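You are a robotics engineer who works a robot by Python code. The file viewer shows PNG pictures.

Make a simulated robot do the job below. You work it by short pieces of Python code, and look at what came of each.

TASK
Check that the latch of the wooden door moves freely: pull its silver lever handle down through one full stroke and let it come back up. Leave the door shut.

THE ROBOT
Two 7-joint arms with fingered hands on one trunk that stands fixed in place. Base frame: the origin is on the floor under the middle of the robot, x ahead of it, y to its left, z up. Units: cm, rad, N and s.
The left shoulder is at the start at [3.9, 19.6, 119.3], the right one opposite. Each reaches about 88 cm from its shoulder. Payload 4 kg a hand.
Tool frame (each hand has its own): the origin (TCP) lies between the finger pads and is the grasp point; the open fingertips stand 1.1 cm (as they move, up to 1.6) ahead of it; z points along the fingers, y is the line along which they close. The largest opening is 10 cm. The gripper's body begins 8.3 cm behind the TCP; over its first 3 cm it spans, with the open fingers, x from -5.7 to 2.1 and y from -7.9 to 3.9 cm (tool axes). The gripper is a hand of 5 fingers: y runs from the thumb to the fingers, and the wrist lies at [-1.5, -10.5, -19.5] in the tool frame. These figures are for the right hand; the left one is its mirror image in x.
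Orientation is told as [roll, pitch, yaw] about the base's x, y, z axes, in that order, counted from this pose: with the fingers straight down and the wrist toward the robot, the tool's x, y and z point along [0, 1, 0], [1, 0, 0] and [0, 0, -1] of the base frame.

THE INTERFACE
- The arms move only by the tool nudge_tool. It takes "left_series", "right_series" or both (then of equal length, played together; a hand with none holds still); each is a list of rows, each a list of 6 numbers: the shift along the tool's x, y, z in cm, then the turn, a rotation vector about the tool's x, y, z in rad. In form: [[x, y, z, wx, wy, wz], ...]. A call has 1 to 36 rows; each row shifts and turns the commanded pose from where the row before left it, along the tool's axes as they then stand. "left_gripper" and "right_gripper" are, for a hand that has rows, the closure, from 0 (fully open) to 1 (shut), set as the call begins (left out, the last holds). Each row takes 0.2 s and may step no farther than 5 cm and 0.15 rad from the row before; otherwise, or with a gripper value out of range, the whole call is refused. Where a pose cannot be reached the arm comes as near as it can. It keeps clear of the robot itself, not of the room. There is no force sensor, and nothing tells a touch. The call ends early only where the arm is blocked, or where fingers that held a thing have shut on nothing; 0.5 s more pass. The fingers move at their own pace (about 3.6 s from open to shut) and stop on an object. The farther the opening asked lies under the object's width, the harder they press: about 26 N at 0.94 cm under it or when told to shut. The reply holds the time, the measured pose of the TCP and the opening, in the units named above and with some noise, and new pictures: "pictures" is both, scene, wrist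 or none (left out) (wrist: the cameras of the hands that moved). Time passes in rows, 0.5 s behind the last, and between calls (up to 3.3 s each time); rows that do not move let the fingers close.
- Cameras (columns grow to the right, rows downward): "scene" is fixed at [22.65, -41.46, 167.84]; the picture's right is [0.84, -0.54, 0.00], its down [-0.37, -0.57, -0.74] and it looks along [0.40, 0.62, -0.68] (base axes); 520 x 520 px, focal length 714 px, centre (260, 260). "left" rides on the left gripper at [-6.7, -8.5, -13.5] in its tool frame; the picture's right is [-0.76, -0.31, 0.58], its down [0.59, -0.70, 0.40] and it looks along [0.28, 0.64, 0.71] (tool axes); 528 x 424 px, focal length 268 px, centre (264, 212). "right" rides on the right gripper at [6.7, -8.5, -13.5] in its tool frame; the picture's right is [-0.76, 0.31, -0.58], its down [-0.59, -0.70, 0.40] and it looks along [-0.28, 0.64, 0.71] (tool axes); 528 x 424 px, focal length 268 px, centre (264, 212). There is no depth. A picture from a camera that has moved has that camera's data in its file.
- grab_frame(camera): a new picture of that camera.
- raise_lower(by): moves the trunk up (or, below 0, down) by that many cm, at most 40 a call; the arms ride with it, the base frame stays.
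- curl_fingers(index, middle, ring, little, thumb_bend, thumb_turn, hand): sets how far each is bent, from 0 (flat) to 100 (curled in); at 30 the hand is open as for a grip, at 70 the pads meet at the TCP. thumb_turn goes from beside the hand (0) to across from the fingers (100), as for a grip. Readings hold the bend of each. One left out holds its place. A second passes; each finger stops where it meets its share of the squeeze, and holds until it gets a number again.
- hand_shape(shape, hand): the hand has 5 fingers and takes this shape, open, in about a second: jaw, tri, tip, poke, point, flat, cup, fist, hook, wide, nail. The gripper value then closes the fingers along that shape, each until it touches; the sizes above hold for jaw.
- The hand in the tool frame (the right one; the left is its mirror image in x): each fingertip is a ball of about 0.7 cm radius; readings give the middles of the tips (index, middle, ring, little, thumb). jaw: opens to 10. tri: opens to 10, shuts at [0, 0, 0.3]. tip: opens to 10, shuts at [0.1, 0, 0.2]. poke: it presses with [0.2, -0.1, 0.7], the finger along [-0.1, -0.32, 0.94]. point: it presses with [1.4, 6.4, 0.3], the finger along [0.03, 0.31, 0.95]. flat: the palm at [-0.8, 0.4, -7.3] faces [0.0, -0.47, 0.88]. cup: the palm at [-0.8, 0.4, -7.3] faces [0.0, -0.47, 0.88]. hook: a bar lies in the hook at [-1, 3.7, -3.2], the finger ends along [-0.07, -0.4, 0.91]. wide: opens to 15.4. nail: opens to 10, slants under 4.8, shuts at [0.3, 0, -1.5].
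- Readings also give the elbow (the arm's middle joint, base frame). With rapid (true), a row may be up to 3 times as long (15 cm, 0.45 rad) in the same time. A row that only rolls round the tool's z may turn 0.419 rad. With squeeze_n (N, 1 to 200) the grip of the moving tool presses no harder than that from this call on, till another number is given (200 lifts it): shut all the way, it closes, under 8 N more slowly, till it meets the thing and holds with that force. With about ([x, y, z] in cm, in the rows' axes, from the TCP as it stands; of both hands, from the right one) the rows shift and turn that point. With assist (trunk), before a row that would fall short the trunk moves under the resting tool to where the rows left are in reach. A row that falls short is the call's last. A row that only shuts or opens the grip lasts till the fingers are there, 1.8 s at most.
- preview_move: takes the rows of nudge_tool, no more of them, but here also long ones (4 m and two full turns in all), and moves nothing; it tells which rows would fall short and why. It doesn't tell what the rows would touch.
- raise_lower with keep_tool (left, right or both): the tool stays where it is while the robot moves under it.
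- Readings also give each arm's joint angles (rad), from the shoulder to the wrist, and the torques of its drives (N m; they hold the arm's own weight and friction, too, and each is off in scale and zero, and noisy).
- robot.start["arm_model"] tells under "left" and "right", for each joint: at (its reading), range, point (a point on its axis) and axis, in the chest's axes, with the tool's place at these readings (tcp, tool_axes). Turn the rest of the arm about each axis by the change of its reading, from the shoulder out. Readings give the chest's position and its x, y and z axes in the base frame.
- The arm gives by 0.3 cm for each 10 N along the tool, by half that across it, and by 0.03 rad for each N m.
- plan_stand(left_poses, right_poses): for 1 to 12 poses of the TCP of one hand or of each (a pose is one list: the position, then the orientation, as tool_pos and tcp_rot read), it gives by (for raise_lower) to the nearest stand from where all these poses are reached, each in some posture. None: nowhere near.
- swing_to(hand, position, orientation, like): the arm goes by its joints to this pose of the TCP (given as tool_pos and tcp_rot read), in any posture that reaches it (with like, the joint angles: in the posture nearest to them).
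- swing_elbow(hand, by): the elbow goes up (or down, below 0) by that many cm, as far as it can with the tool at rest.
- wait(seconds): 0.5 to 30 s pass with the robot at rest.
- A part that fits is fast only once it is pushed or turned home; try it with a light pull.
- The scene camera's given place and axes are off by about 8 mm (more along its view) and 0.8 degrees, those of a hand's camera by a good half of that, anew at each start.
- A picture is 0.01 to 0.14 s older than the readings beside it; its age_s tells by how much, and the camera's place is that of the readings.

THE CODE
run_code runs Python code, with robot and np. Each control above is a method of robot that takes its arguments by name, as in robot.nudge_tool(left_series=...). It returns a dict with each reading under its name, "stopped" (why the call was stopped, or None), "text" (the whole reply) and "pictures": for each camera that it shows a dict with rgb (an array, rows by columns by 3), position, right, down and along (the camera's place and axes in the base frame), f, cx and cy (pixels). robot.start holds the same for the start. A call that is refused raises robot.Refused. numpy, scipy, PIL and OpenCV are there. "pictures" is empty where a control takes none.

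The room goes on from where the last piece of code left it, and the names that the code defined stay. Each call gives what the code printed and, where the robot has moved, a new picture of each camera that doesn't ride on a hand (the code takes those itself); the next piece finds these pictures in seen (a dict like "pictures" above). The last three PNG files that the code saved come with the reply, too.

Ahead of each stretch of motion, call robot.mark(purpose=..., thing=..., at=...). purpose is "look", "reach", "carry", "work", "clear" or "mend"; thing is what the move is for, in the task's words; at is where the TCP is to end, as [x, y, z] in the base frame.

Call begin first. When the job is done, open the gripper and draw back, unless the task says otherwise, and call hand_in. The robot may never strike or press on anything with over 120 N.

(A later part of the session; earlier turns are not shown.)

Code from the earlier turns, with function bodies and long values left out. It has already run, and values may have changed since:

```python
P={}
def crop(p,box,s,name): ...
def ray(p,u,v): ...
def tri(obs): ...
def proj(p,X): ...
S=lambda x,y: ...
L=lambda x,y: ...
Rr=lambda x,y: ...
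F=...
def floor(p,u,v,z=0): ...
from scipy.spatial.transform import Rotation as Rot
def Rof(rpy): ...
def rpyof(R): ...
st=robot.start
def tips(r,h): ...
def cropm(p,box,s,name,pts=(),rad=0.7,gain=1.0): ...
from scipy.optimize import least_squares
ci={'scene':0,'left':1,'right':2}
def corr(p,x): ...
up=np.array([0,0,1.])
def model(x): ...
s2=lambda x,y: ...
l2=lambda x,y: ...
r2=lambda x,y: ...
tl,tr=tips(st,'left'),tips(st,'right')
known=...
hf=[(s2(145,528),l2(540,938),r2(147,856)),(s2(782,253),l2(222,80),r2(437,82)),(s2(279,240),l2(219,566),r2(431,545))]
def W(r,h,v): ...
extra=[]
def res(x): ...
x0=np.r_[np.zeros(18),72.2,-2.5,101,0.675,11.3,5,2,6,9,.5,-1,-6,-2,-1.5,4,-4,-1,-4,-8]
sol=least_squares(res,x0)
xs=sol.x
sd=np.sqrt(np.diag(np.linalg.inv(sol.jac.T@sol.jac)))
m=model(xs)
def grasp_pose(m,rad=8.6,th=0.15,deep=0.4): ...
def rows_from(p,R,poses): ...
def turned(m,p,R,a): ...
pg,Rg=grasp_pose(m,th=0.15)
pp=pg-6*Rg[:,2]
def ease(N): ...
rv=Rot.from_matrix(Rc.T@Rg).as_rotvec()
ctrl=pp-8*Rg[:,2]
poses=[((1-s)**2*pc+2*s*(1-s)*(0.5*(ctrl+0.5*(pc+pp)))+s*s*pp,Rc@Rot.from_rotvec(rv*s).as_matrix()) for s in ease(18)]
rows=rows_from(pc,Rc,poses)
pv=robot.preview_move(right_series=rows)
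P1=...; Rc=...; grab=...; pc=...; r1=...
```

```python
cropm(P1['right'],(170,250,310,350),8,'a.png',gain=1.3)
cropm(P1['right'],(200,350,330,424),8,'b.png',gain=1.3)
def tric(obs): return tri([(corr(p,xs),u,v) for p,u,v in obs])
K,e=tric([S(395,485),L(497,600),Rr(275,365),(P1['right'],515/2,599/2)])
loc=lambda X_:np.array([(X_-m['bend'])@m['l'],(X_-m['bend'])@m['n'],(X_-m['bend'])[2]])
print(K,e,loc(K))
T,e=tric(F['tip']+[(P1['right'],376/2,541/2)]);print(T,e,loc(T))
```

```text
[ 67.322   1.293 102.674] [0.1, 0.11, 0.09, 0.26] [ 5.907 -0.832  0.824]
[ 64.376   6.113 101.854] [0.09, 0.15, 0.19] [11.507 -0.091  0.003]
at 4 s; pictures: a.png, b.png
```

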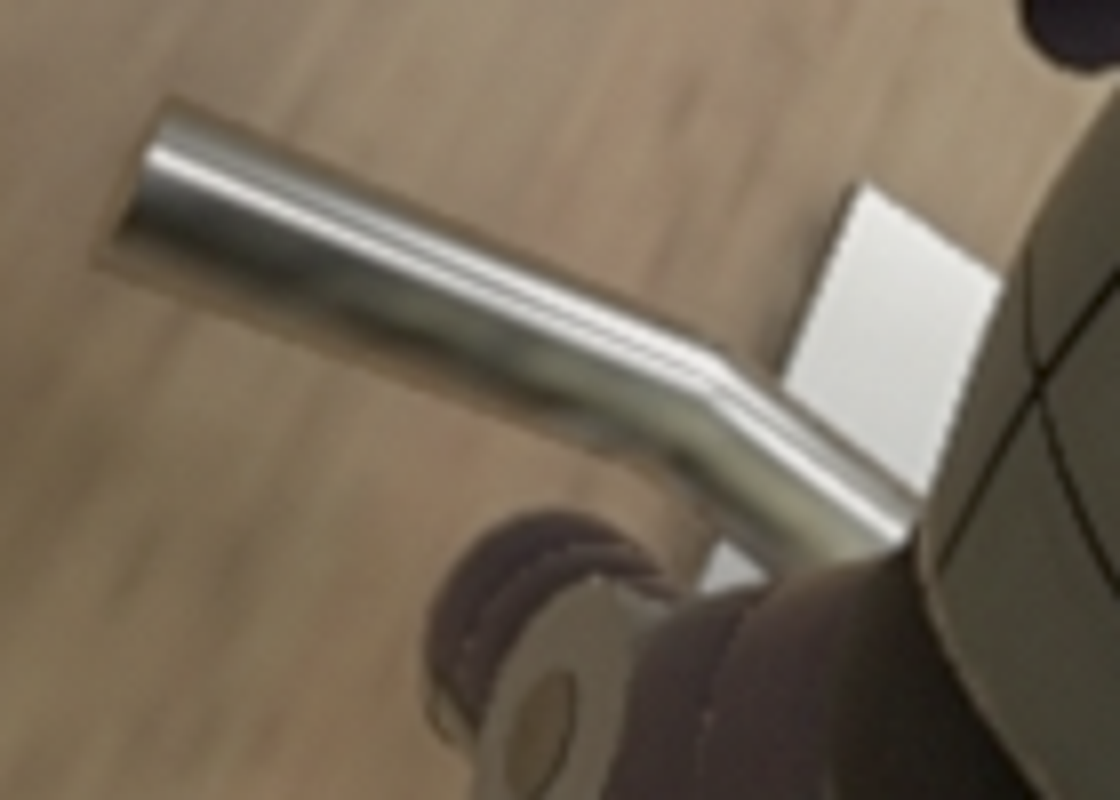

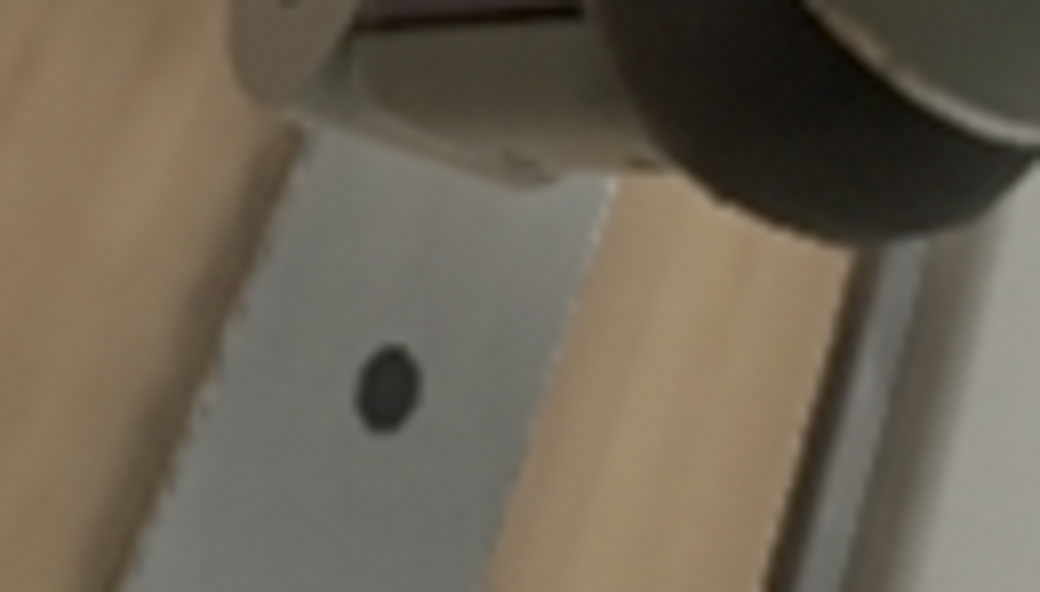

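```python
R1=lambda x,y:(P1['right'],170+x/8,250+y/8)
t1=tips(r1,'right')
l3=lambda x,y:(P1['left'],300+x/4,30+y/4)
s3=lambda x,y:(P1['scene'],280+x/4,240+y/4)
def ex1(x,m):
    r=[]
    Kk=m['bend']+x[37]*m['l']+x[38]*m['n']+x[39]*up
    key=m['C']-x[40]*up
    for (p,u,v),X_,s in [(R1(135,182),m['tip'],1.5),(R1(865,180),m['TL'],1.2),(R1(688,412),Kk,1.5),(S(395,490),Kk,1.5),(L(490,600),Kk,1.5),(Rr(275,365),Kk,1.5),
        ((P1['right'],248.5,398.5),key,1.2),(L(370,570),key,.7),
        (l3(484,370),t1[0],1),(l3(497,324),t1[1],1),(l3(522,279),t1[2],1),(l3(552,480),t1[4],1),(s3(262,324),t1[0],1),(s3(323,337),t1[1],1),(s3(374,358),t1[2],1),(s3(423,396),t1[3],1)]:
        r+=list((proj(corr(p,x),X_)-[u,v])/s)
    a,b=proj(corr(P1['right'],x),Kk),proj(corr(P1['right'],x),m['bend']);d=(b-a)/np.linalg.norm(b-a)
    q=np.array(R1(848,545)[1:])-a
    r.append((d[0]*q[1]-d[1]*q[0])/1.0)
    return r
extra[:]=[ex1]
sol=least_squares(res,np.r_[xs[:37],5.9,-.7,.7,5]);xs=sol.x
sd=np.sqrt(np.diag(np.linalg.inv(sol.jac.T@sol.jac)))
print(xs[:18].reshape(3,6));print(xs[18:28]);print(sd[18:28]);print(xs[37:],sd[37:]);print(sol.fun.round(1),sol.cost*2)
m=model(xs);m['kink']=m['bend']+xs[37]*m['l']+xs[38]*m['n']+xs[39]*up;print(m)
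pts=[m[k] for k in ('bend','kink','tip','collar')]
cropm(corr(P1['right'],xs),(170,250,310,350),7,'a.png',pts,rad=.8,gain=1.3)
cropm(corr(P['left'],xs),(340,45,440,170),7,'b.png',pts,rad=.8,gain=1.3)
cropm(corr(P['scene'],xs),(320,255,480,375),6,'c.png',pts,rad=.8,gain=1.3)
```

```text
[[-0.594 -0.048  1.317  0.005  0.006 -0.007]
 [ 0.343  0.417 -0.597  0.004  0.006  0.001]
 [ 0.048 -0.338  0.901  0.002  0.004  0.003]]
[ 71.609  -2.897 101.842   0.677  11.499   4.875   2.025   6.063   8.74    0.252]
[0.106 0.069 0.081 0.007 0.096 0.099 0.026 0.083 0.108 0.115]
[ 5.878 -0.702  0.703  5.337] [0.099 0.151 0.115 0.116]
[-1.2 -0.1  1.5  0.6  0.6 -0.8  1.   1.2 -1.7  0.7  1.1  0.2  0.1 -1.   2.6  0.3  0.6  0.4 -0.3  0.1  1.1 -0.1  0.1  0.1  0.4 -0.6 -0.9 -0.7  0.3
 -0.2  0.4  0.1  0.3  1.2  0.9 -0.2 -0.3 -0.2  0.7 -0.4 -0.2  0.4  0.   0.5 -0.1  0.1 -1.   1.2 -1.  -0.8  0.   0.7  0.8 -0.7  0.  -0.5  0.8 -0.8
 -0.5 -0.4 -0.3  0.8 -0.   0.7 -0.3  0.2 -0.6 -0.3  0.4  0.  -0.  -0.4  0.6  0.8  1.4  0.5  0.8 -0.2  0.4 -0.1  0.3  0.4  0.1 -0.3 -0.3 -0.2 -0.4
  0.3 -1.2  1.2 -0.1 -0.   0.3 -0.4 -0.8 -0.2  0.2 -0.8 -1.1 -0.2 -1.3 -0.9  0.4 -0.5 -1.1  0.6  0.1  0.4  0.1  0.6  0.5 -0.8 -0.3 -0.8  0.2 -0.2
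  0.5  0.3  0.1  0.3  0.9 -0.  -0.6 -0.3  0.2 -0.5  0.  -0.6 -0.2  0.  -0.8 -0.6] 57.769869668785674
{'bend': array([ 71.609,  -2.897, 101.842]), 'tip': array([ 64.404,   6.066, 101.842]), 'collar': array([ 75.212,  -0.   , 101.842]), 'TL': array([ 74.139,   1.736, 107.904]), 'TR': array([ 76.677,  -1.421, 107.904]), 'BL': array([74.139,  1.736, 93.101]), 'BR': array([76.677, -1.421, 93.101]), 'n': array([0.779, 0.627, 0.   ]), 'l': array([-0.627,  0.779,  0.   ]), 'C': array([ 75.408,   0.158, 101.842]), 'kink': array([ 67.379,   1.245, 102.544])}
at 4 s; pictures: a.png, b.png, c.png
```

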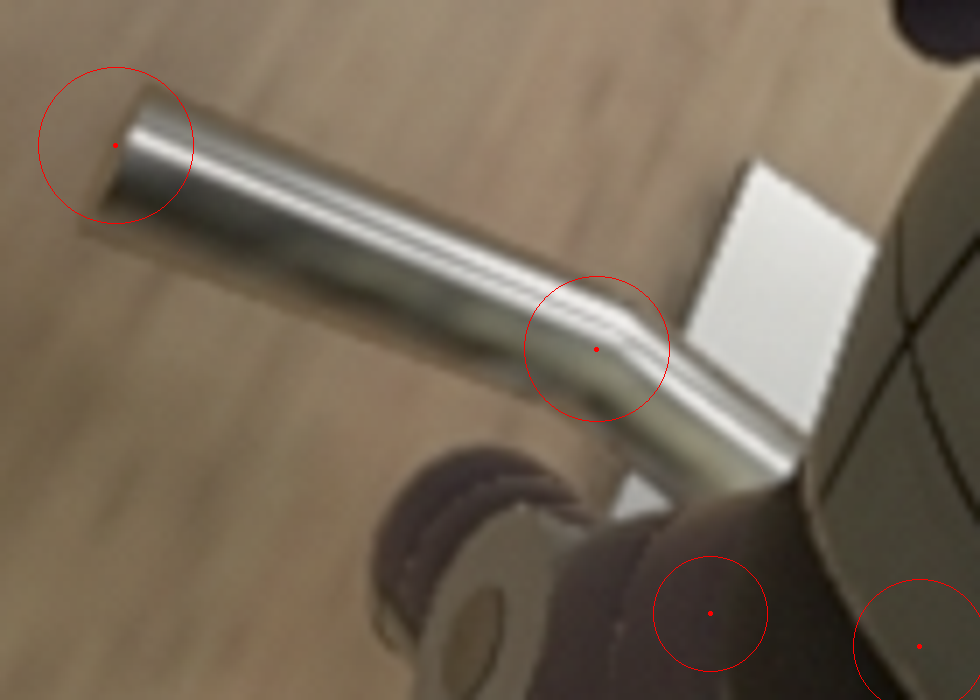

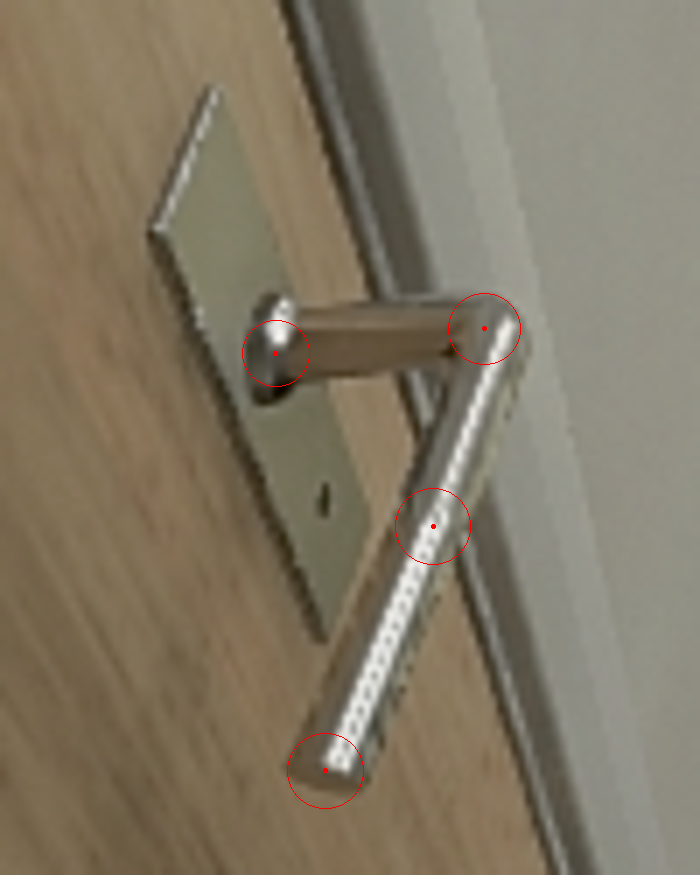

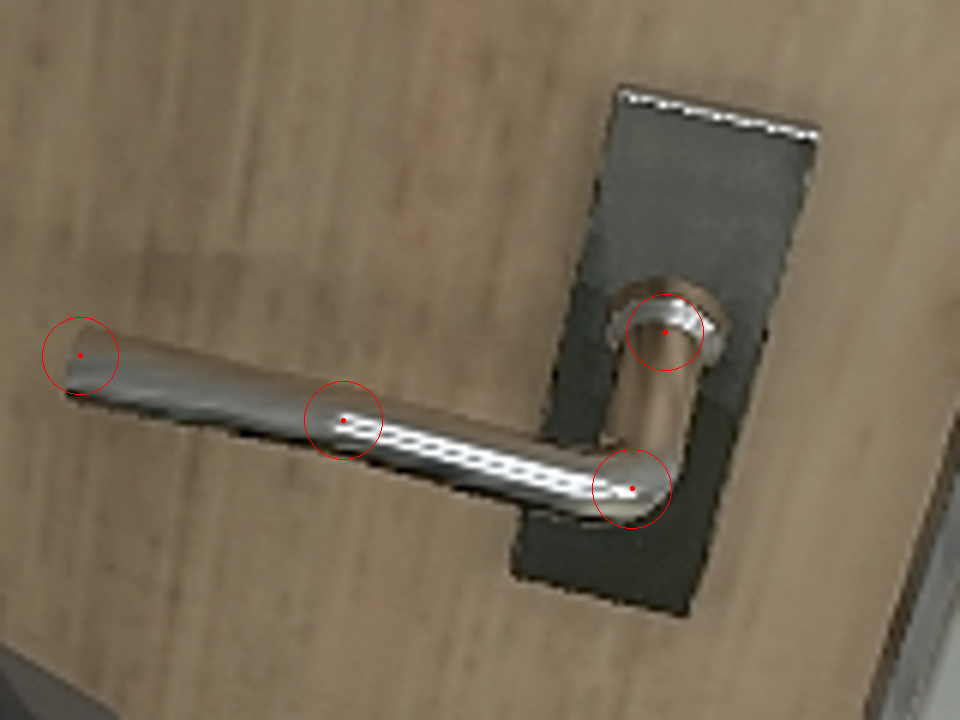

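```python
n,l=m['n'],m['l']
f=(8.8-xs[37])/(xs[22]-xs[37]);G=m['kink']+f*(m['tip']-m['kink'])
_,Rg=grasp_pose(m,th=0.15);Rg=Rot.from_rotvec(-n*0.11).as_matrix()@Rg
pg=G+0.35*Rg[:,2]
def line(p,R,p2,R2,N):
    rv=Rot.from_matrix(R.T@R2).as_rotvec()
    return [(p+(p2-p)*s,R@Rot.from_rotvec(rv*s).as_matrix()) for s in ease(N)]
poses=line(pc,Rc,pg,Rg,6)
robot.mark(purpose='reach',thing='silver lever handle',at=[float(v) for v in pg])
r2a=robot.nudge_tool(right_series=rows_from(pc,Rc,poses),right_gripper=0.62);pc,Rc=poses[-1]
def rep(r):
    e=np.array(r['right_tool_pos'])-pc
    print('t',r['time_s'],'stopped',r['stopped'],'err tool',Rc.T@e,'err n',round(e@n,2),'rot err',Rot.from_matrix(Rc.T@Rof(r['right_tcp_rot'])).as_rotvec(),'w',r['right_width'])
    print('  bend',r['right_bend'],'tips',r['right_fingertips']);print('  q',r['right_joint angles'],'tau',r['right_joint torques'])
rep(r2a)
if r2a['stopped'] is None:
    r2b=robot.nudge_tool(right_series=[[0]*6],right_gripper=1.0);rep(r2b)
def lever(a): return [turned(m,m[k],Rg,a)[0] for k in ('bend','kink','tip','collar')]
def show(Q,a):
    pts=lever(a)
    cropm(corr(Q['right'],xs),(110,170,350,424),4,'a.png',pts,rad=.8,gain=1.4)
    cropm(corr(Q['left'],xs),(330,40,500,210),6,'b.png',pts,rad=.8,gain=1.4)
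    cropm(corr(Q['scene'],xs),(300,250,500,450),5,'c.png',pts,rad=.8,gain=1.4)
P2=grab();show(P2,0)
```

```text
t 6.5 stopped None err tool [ 0.    -0.122 -0.217] err n -0.23 rot err [ 0.004 -0.004  0.002] w 3.82
  bend [55.0, 55.0, 54.0, 55.0, 55.0, 100.0] tips [[0.61, 2.61, 0.41], [-1.09, 2.62, 0.43], [-2.78, 2.72, 0.12], [-4.27, 2.82, -1.15], [0.0, -2.66, 0.24]]
  q [0.565, 0.187, -0.513, 1.429, -0.276, 0.36, 0.639] tau [14.12, -0.43, 2.26, 6.81, 0.32, 0.89, 0.07]
t 8.3 stopped None err tool [ 0.054 -0.122  0.209] err n 0.19 rot err [ 0.005 -0.005 -0.001] w 0.92
  bend [68.0, 69.0, 68.0, 70.0, 66.0, 100.0] tips [[0.16, 0.99, 0.23], [-0.94, 0.89, 0.3], [-2.86, 0.96, -0.02], [-4.37, 0.86, -1.23], [-0.05, -1.14, 0.25]]
  q [0.571, 0.183, -0.517, 1.419, -0.278, 0.363, 0.635] tau [14.68, 0.51, 4.06, 7.13, 0.55, 1.15, 0.19]
at 8 s; pictures: scene, a.png, b.png, c.png
```

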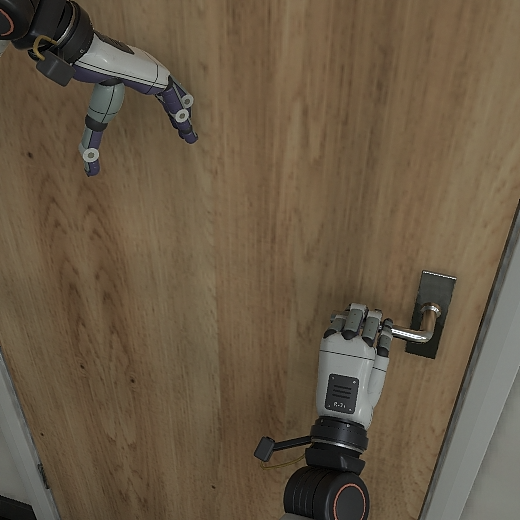

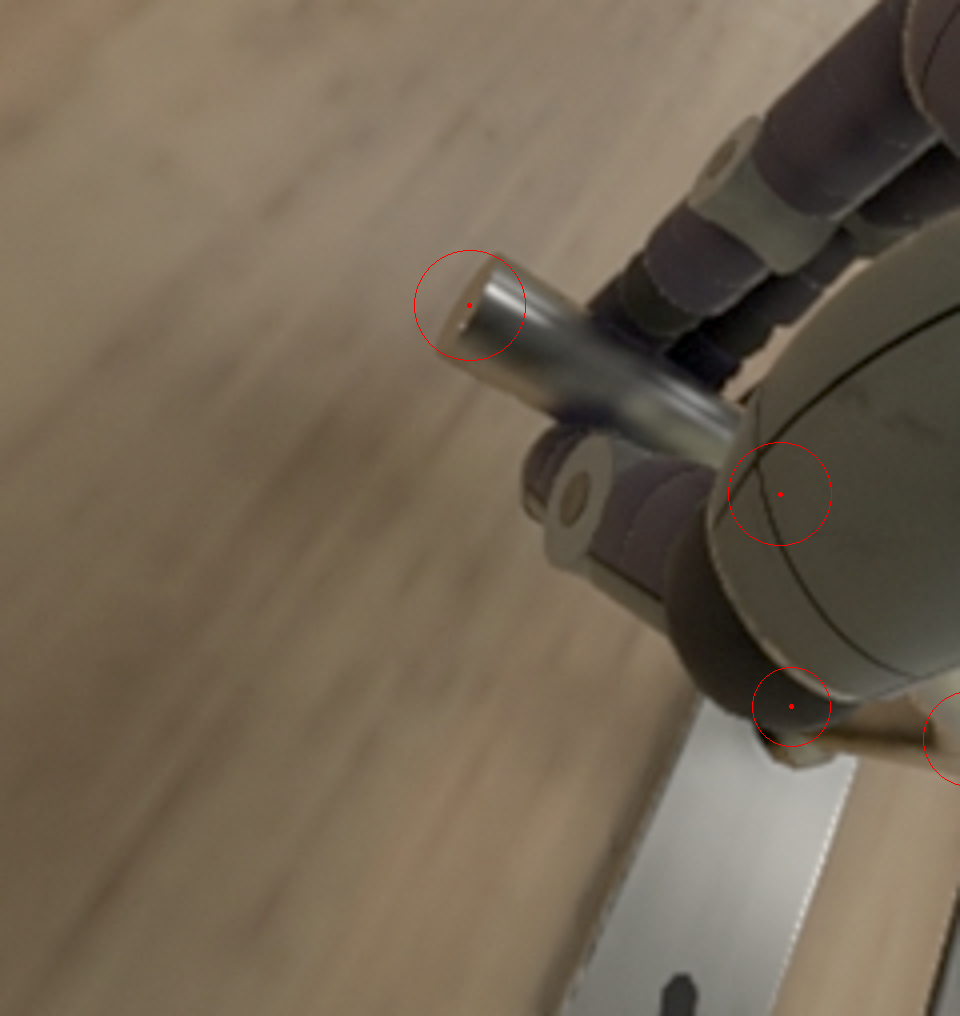

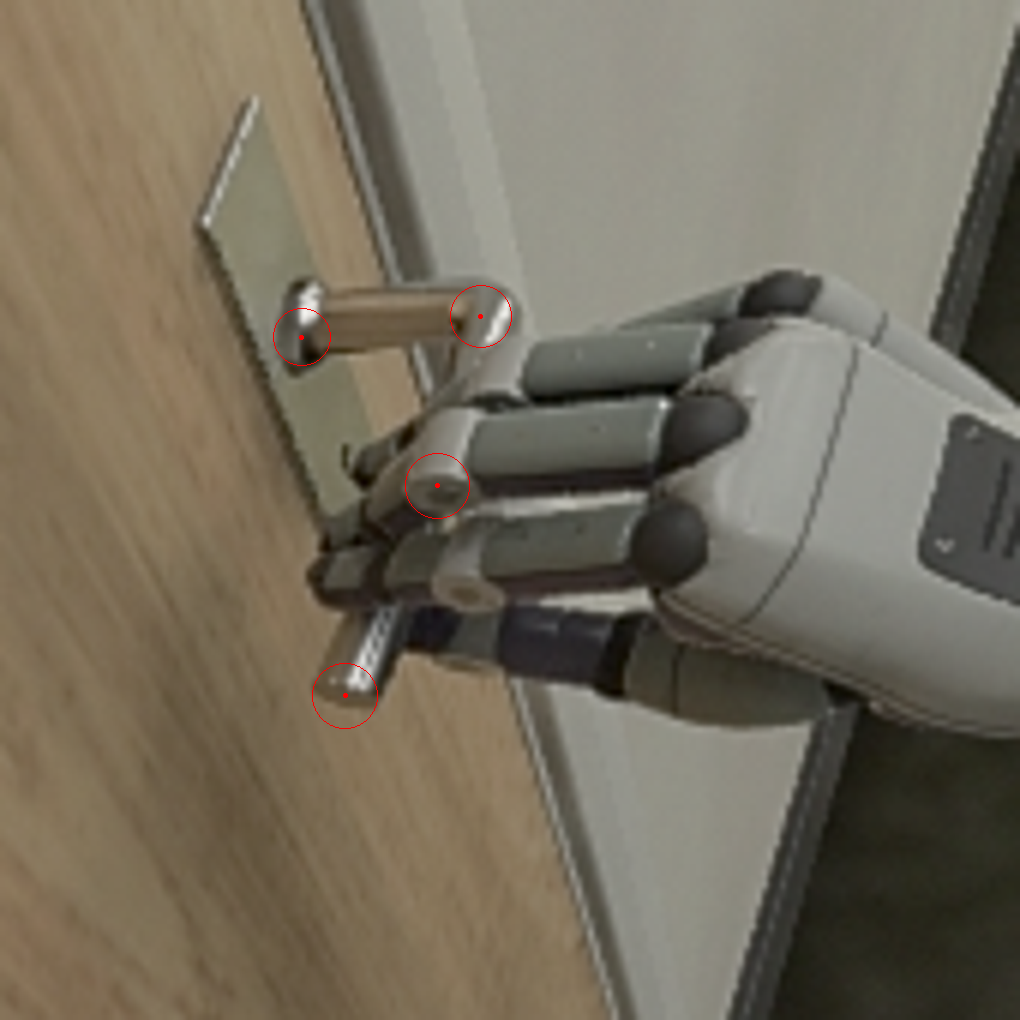

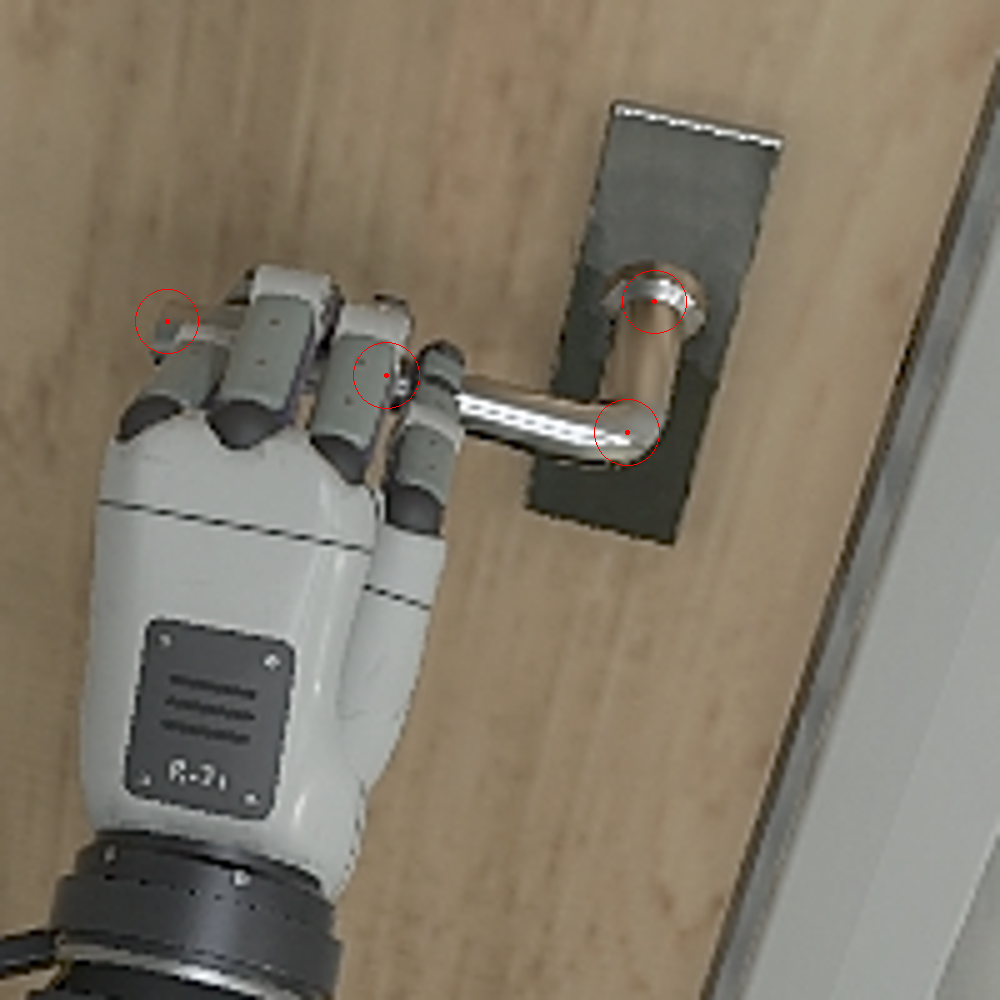

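```python
import cv2
def gray(p): 
    g=cv2.cvtColor(p['rgb'],cv2.COLOR_RGB2GRAY).astype(np.float32);return cv2.GaussianBlur(g,(0,0),0.8)
def shift(pa,pb,box):
    x0,y0,x1,y1=box;Wm=np.array([[1,0,x0],[0,1,y0]],np.float32)
    cc,Wm=cv2.findTransformECC(gray(pa)[y0:y1,x0:x1].copy(),gray(pb),Wm,cv2.MOTION_TRANSLATION,(3,100,1e-5),None,1)
    return Wm[:,2]-[x0,y0],cc
def door(Q):
    s,cc=shift(P['scene'],Q['scene'],(412,255,468,288));c=corr(P['scene'],xs)
    g=proj(c,m['TL']-n)-proj(c,m['TL'])
    return round(float(s@g/(g@g)),3),s,round(cc,3)
print('door out cm',door(P1),door(P2))
am=st['arm_model']['right']
def jac(r):
    q=np.array(r['right_joint angles'])-am['at'];Rk=np.eye(3);tk=np.zeros(3);ax=[];pt=[]
    for i in range(7):
        a=Rk@np.array(am['axis'][i]);p=Rk@np.array(am['point'][i])+tk;ax.append(a);pt.append(p)
        Q=Rot.from_rotvec(a*q[i]).as_matrix();Rk=Q@Rk;tk=Q@(tk-p)+p
    tcp=Rk@np.array(am['tcp'])+tk;T=Rk@np.array(am['tool_axes']).T
    return np.array([np.r_[T.T@np.cross(a,tcp-p)/100,T.T@a] for a,p in zip(ax,pt)])
def force(r,r0):
    J=jac(r);dt=np.array(r['right_joint torques'])-r0['right_joint torques'];w=np.array([1,1,1,1,3,3,3.])
    return np.linalg.lstsq(J[:,:3]*w[:,None],dt*w,rcond=None)[0]
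print(jac(r2b));print(force(r2b,r2a))
```

```text
door out cm (-0.007, array([ 0.072, -0.02 ]), 0.998) (0.187, array([-0.207,  1.011]), 0.997)
[[-0.178  0.62   0.04  -0.776 -0.185 -0.604]
 [-0.401 -0.281 -0.152  0.598 -0.522 -0.608]
 [-0.522  0.151 -0.124 -0.341 -0.852  0.397]
 [ 0.169  0.476 -0.156 -0.926  0.232 -0.297]
 [-0.031  0.055 -0.027 -0.211  0.334  0.919]
 [ 0.13   0.152 -0.092 -0.805  0.474 -0.357]
 [ 0.033  0.012 -0.009  0.     0.602  0.799]]
[-1.874  0.694 -3.923]
at 8 s; pictures: none, as the robot has not moved
```

```python
acur=0.0;push=0.5
def at(a,pu=None): return turned(m,pg+(push if pu is None else pu)*n,Rg,a)
a1=0.5
poses=[at(a1*s,push*min(1,(i+1)/3)) for i,s in enumerate(ease(9))]
robot.mark(purpose='work',thing='silver lever handle',at=[float(v) for v in at(0.75)[0]])
r3=robot.nudge_tool(right_series=rows_from(pc,Rc,poses));pc,Rc=poses[-1];acur=a1
rep(r3);P3=grab();show(P3,acur);print('force',force(r3,r2a),'door',door(P3))
```

```text
t 10.7 stopped None err tool [-0.133  0.113  0.272] err n 0.29 rot err [0.001 0.004 0.001] w 0.69
  bend [68.0, 71.0, 70.0, 67.0, 68.0, 100.0] tips [[0.48, 1.09, 0.33], [-1.01, 0.73, 0.17], [-2.64, 0.66, 0.0], [-4.3, 1.46, -1.25], [0.0, -0.71, 0.08]]
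  q [0.665, 0.243, -0.592, 1.237, -0.454, 0.6, 0.419] tau [11.94, 3.43, 2.71, 4.97, 0.32, 1.2, 0.17]
force [-0.265 -4.253 -9.467] door (0.184, array([-0.119,  1.017]), 0.995)
at 11 s; pictures: scene, a.png, b.png, c.png
```

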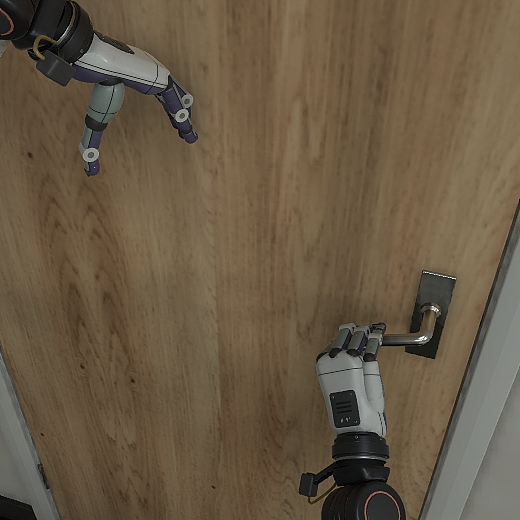

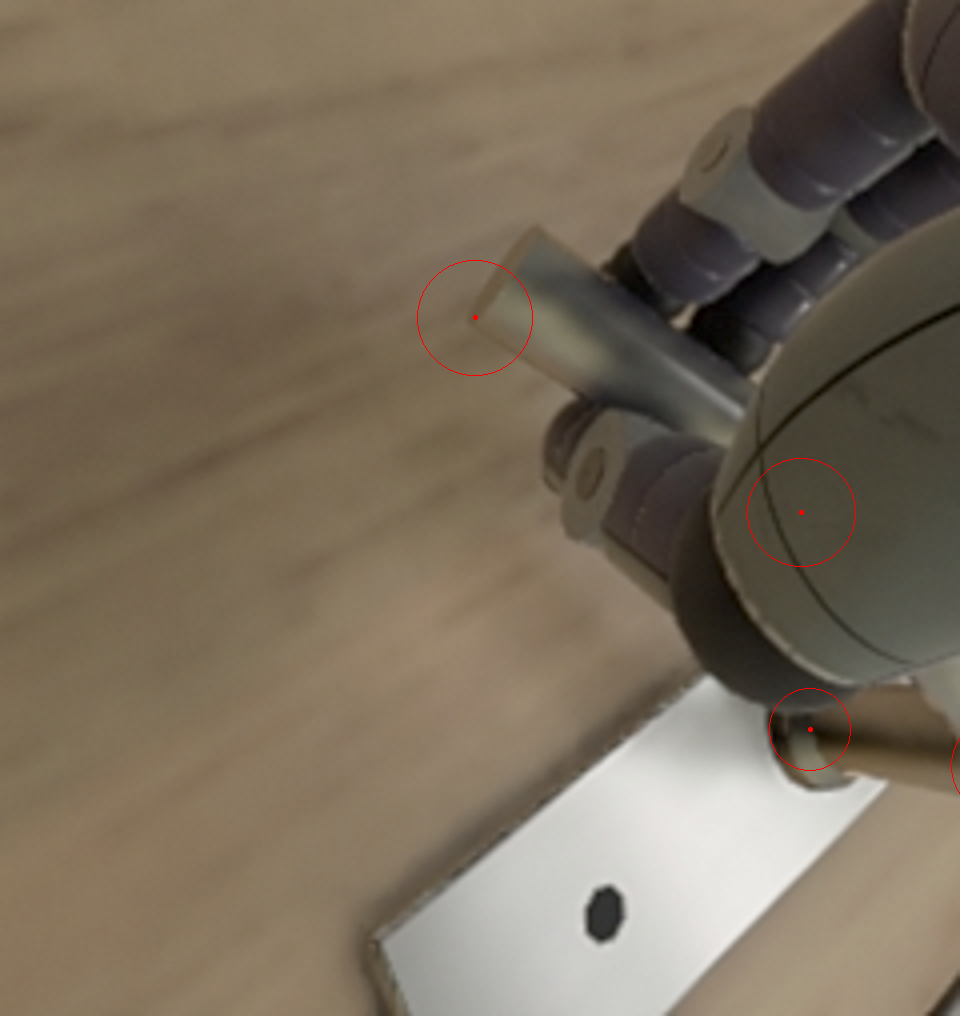

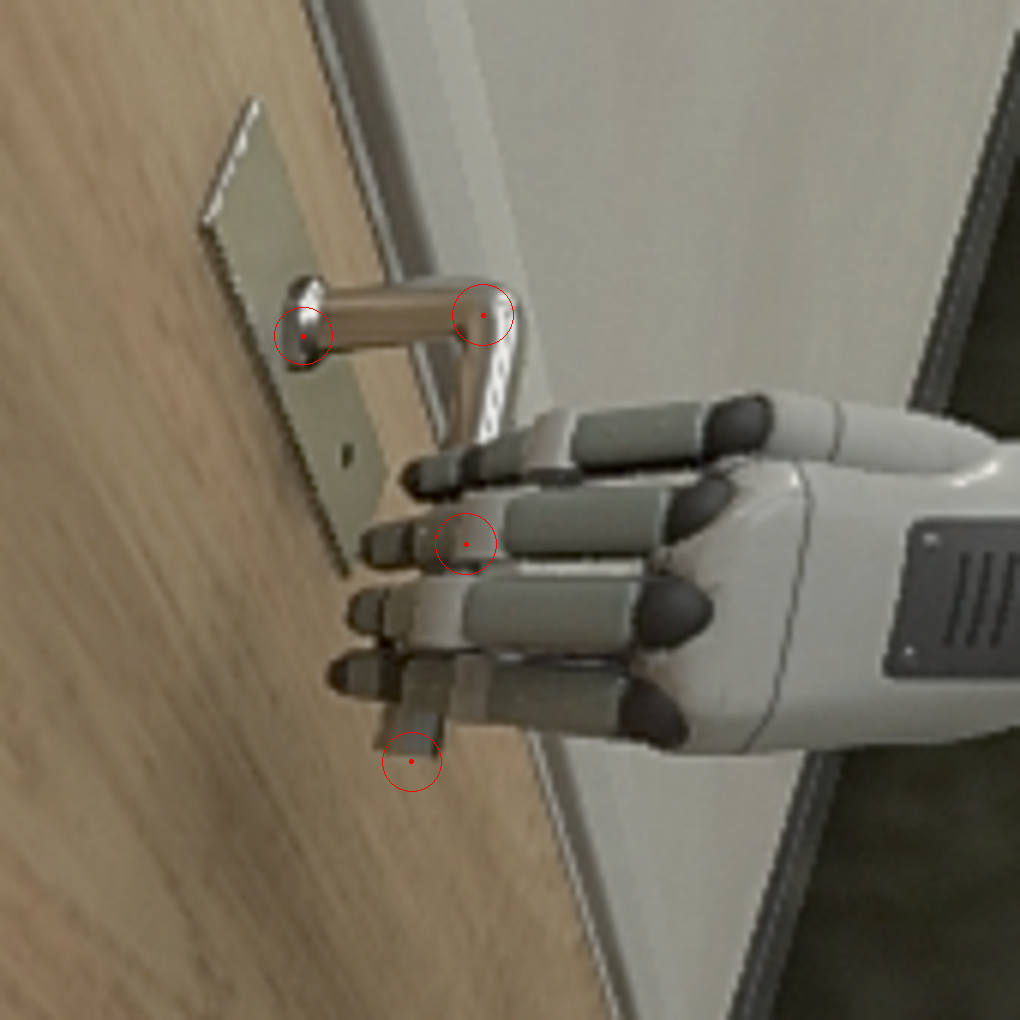

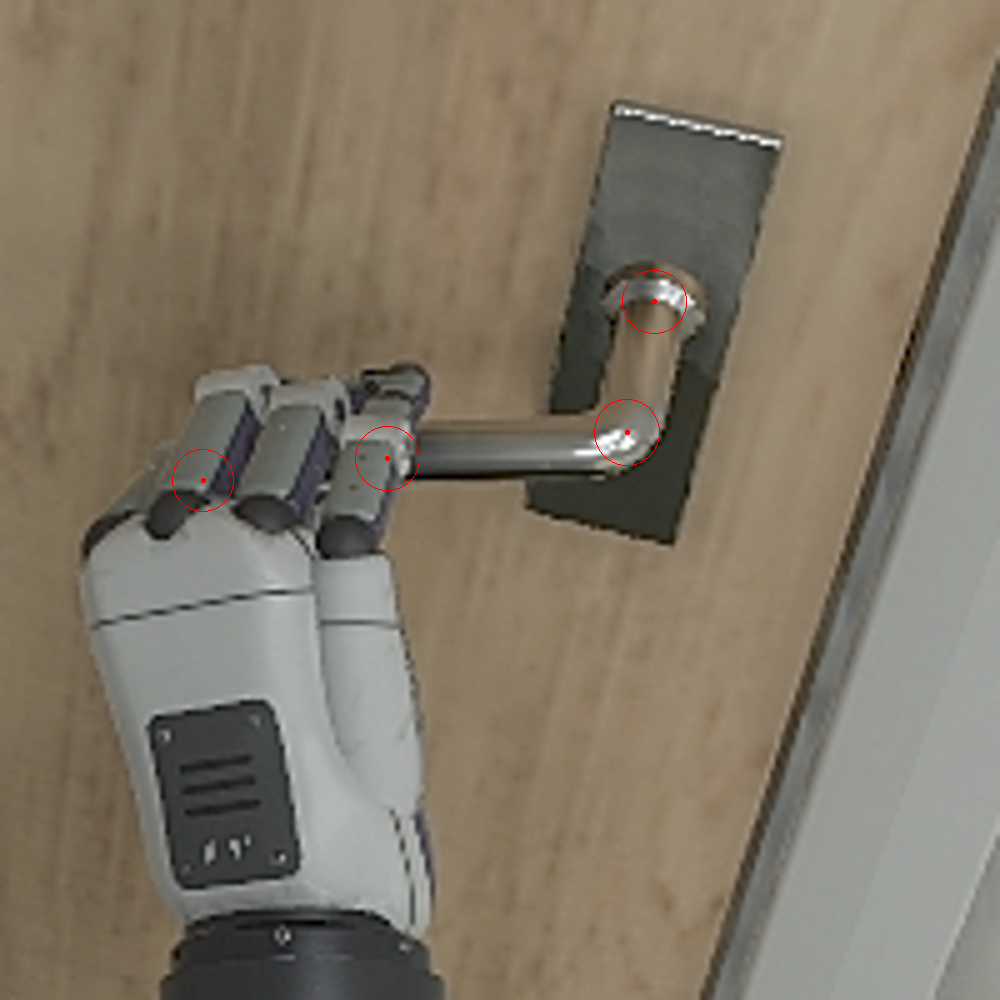

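```python
def go(a2,pu2,N):
    global pc,Rc,acur,push
    poses=[at(acur+(a2-acur)*s,push+(pu2-push)*s) for s in ease(N)]
    r=robot.nudge_tool(right_series=rows_from(pc,Rc,poses));pc,Rc=poses[-1];acur,push=a2,pu2
    rep(r);Q=grab();show(Q,acur);print('force',force(r,r2a),'door',door(Q))
    if r['stopped']: print(r['text'])
    return r,Q
r4,P4=go(0.55,1.2,3)
```

```text
t 11.7 stopped None err tool [-0.097  0.153 -0.36 ] err n -0.33 rot err [-0.004  0.002  0.005] w 0.38
  bend [69.0, 72.0, 71.0, 67.0, 68.0, 100.0] tips [[0.49, 0.76, 0.18], [-1.1, 0.44, 0.07], [-2.73, 0.51, 0.01], [-4.3, 1.46, -1.25], [0.0, -0.71, 0.08]]
  q [0.682, 0.237, -0.597, 1.197, -0.471, 0.635, 0.389] tau [14.29, 0.9, 2.45, 4.69, 0.15, 0.02, 0.03]
force [-1.087 -2.779  3.582] door (0.116, array([0.04 , 0.669]), 0.988)
at 12 s; pictures: scene, a.png, b.png, c.png
```

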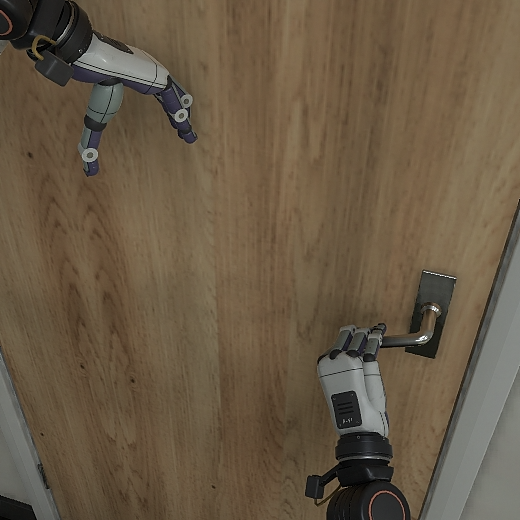

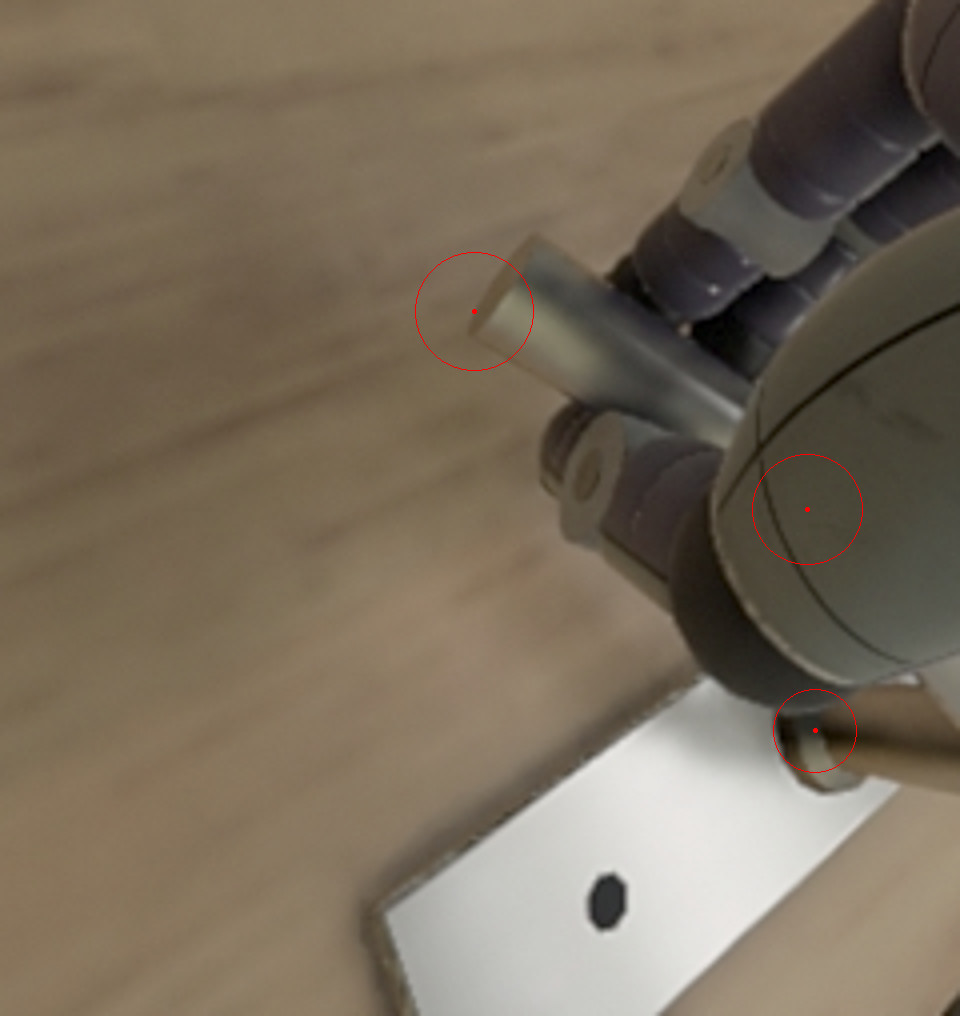

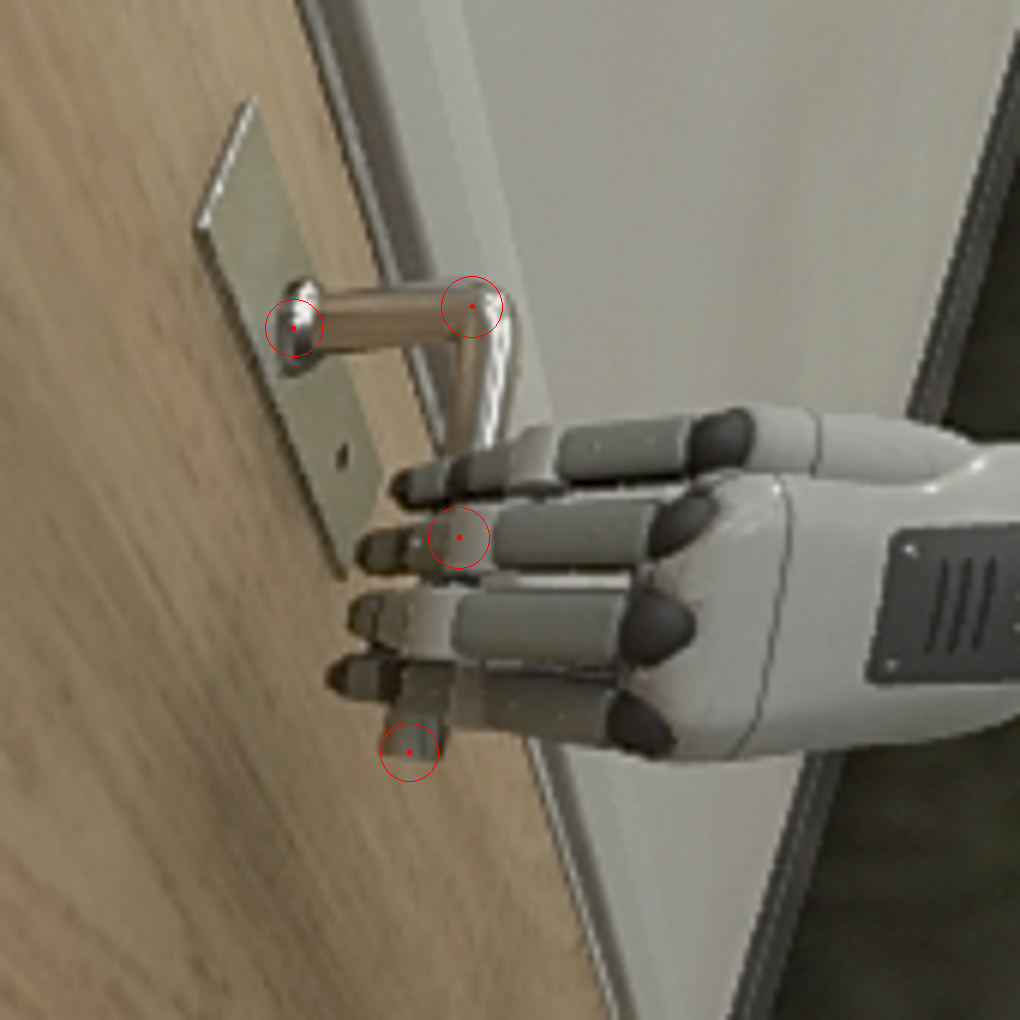

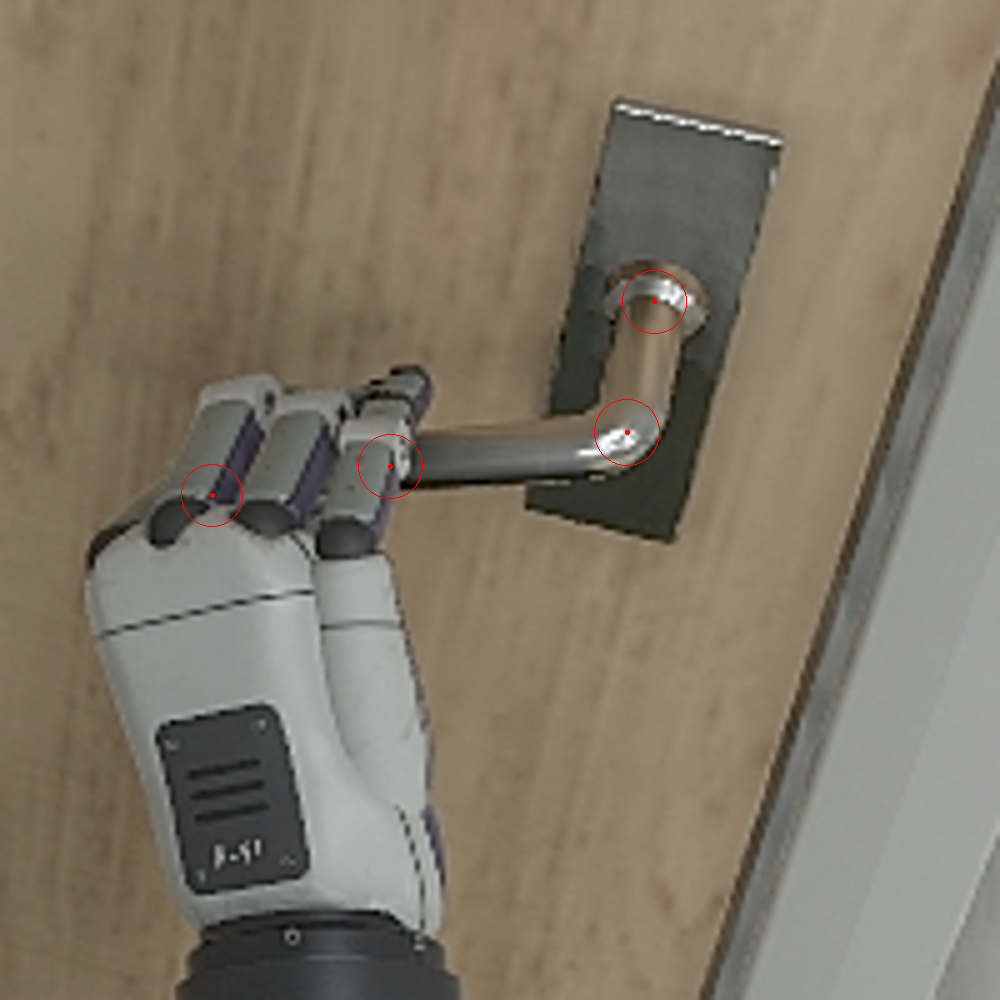

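```python
def ang(Q,x,y):
    o,d=ray(corr(Q['right'],xs),110+x/4,170+y/4);B=m['bend']-door(Q)[0]*n
    X_=o+d*((B-o)@n)/(d@n)-B
    return round(float(np.arctan2(-X_[2],X_@l)),3),round(float(np.linalg.norm(X_)),2)
print(ang(P2,468,305),ang(P3,503,275),ang(P4,501,283))
r5,P5=go(0.70,1.25,4)
```

```text
(0.008, 11.57) (0.441, 11.59) (0.505, 11.47)
t 12.7 stopped None err tool [-0.066  0.202 -0.288] err n -0.25 rot err [-0.003  0.006  0.004] w 0.34
  bend [69.0, 72.0, 71.0, 67.0, 68.0, 100.0] tips [[0.49, 0.76, 0.18], [-1.1, 0.44, 0.07], [-2.73, 0.51, 0.01], [-4.3, 1.46, -1.25], [0.07, -0.72, 0.07]]
  q [0.719, 0.251, -0.621, 1.141, -0.525, 0.689, 0.319] tau [15.33, 2.1, 3.73, 4.07, 0.36, -0.23, -0.02]
force [-2.962 -4.056  3.031] door (-0.002, array([0.112, 0.014]), 0.996)
at 13 s; pictures: scene, a.png, b.png, c.png
```

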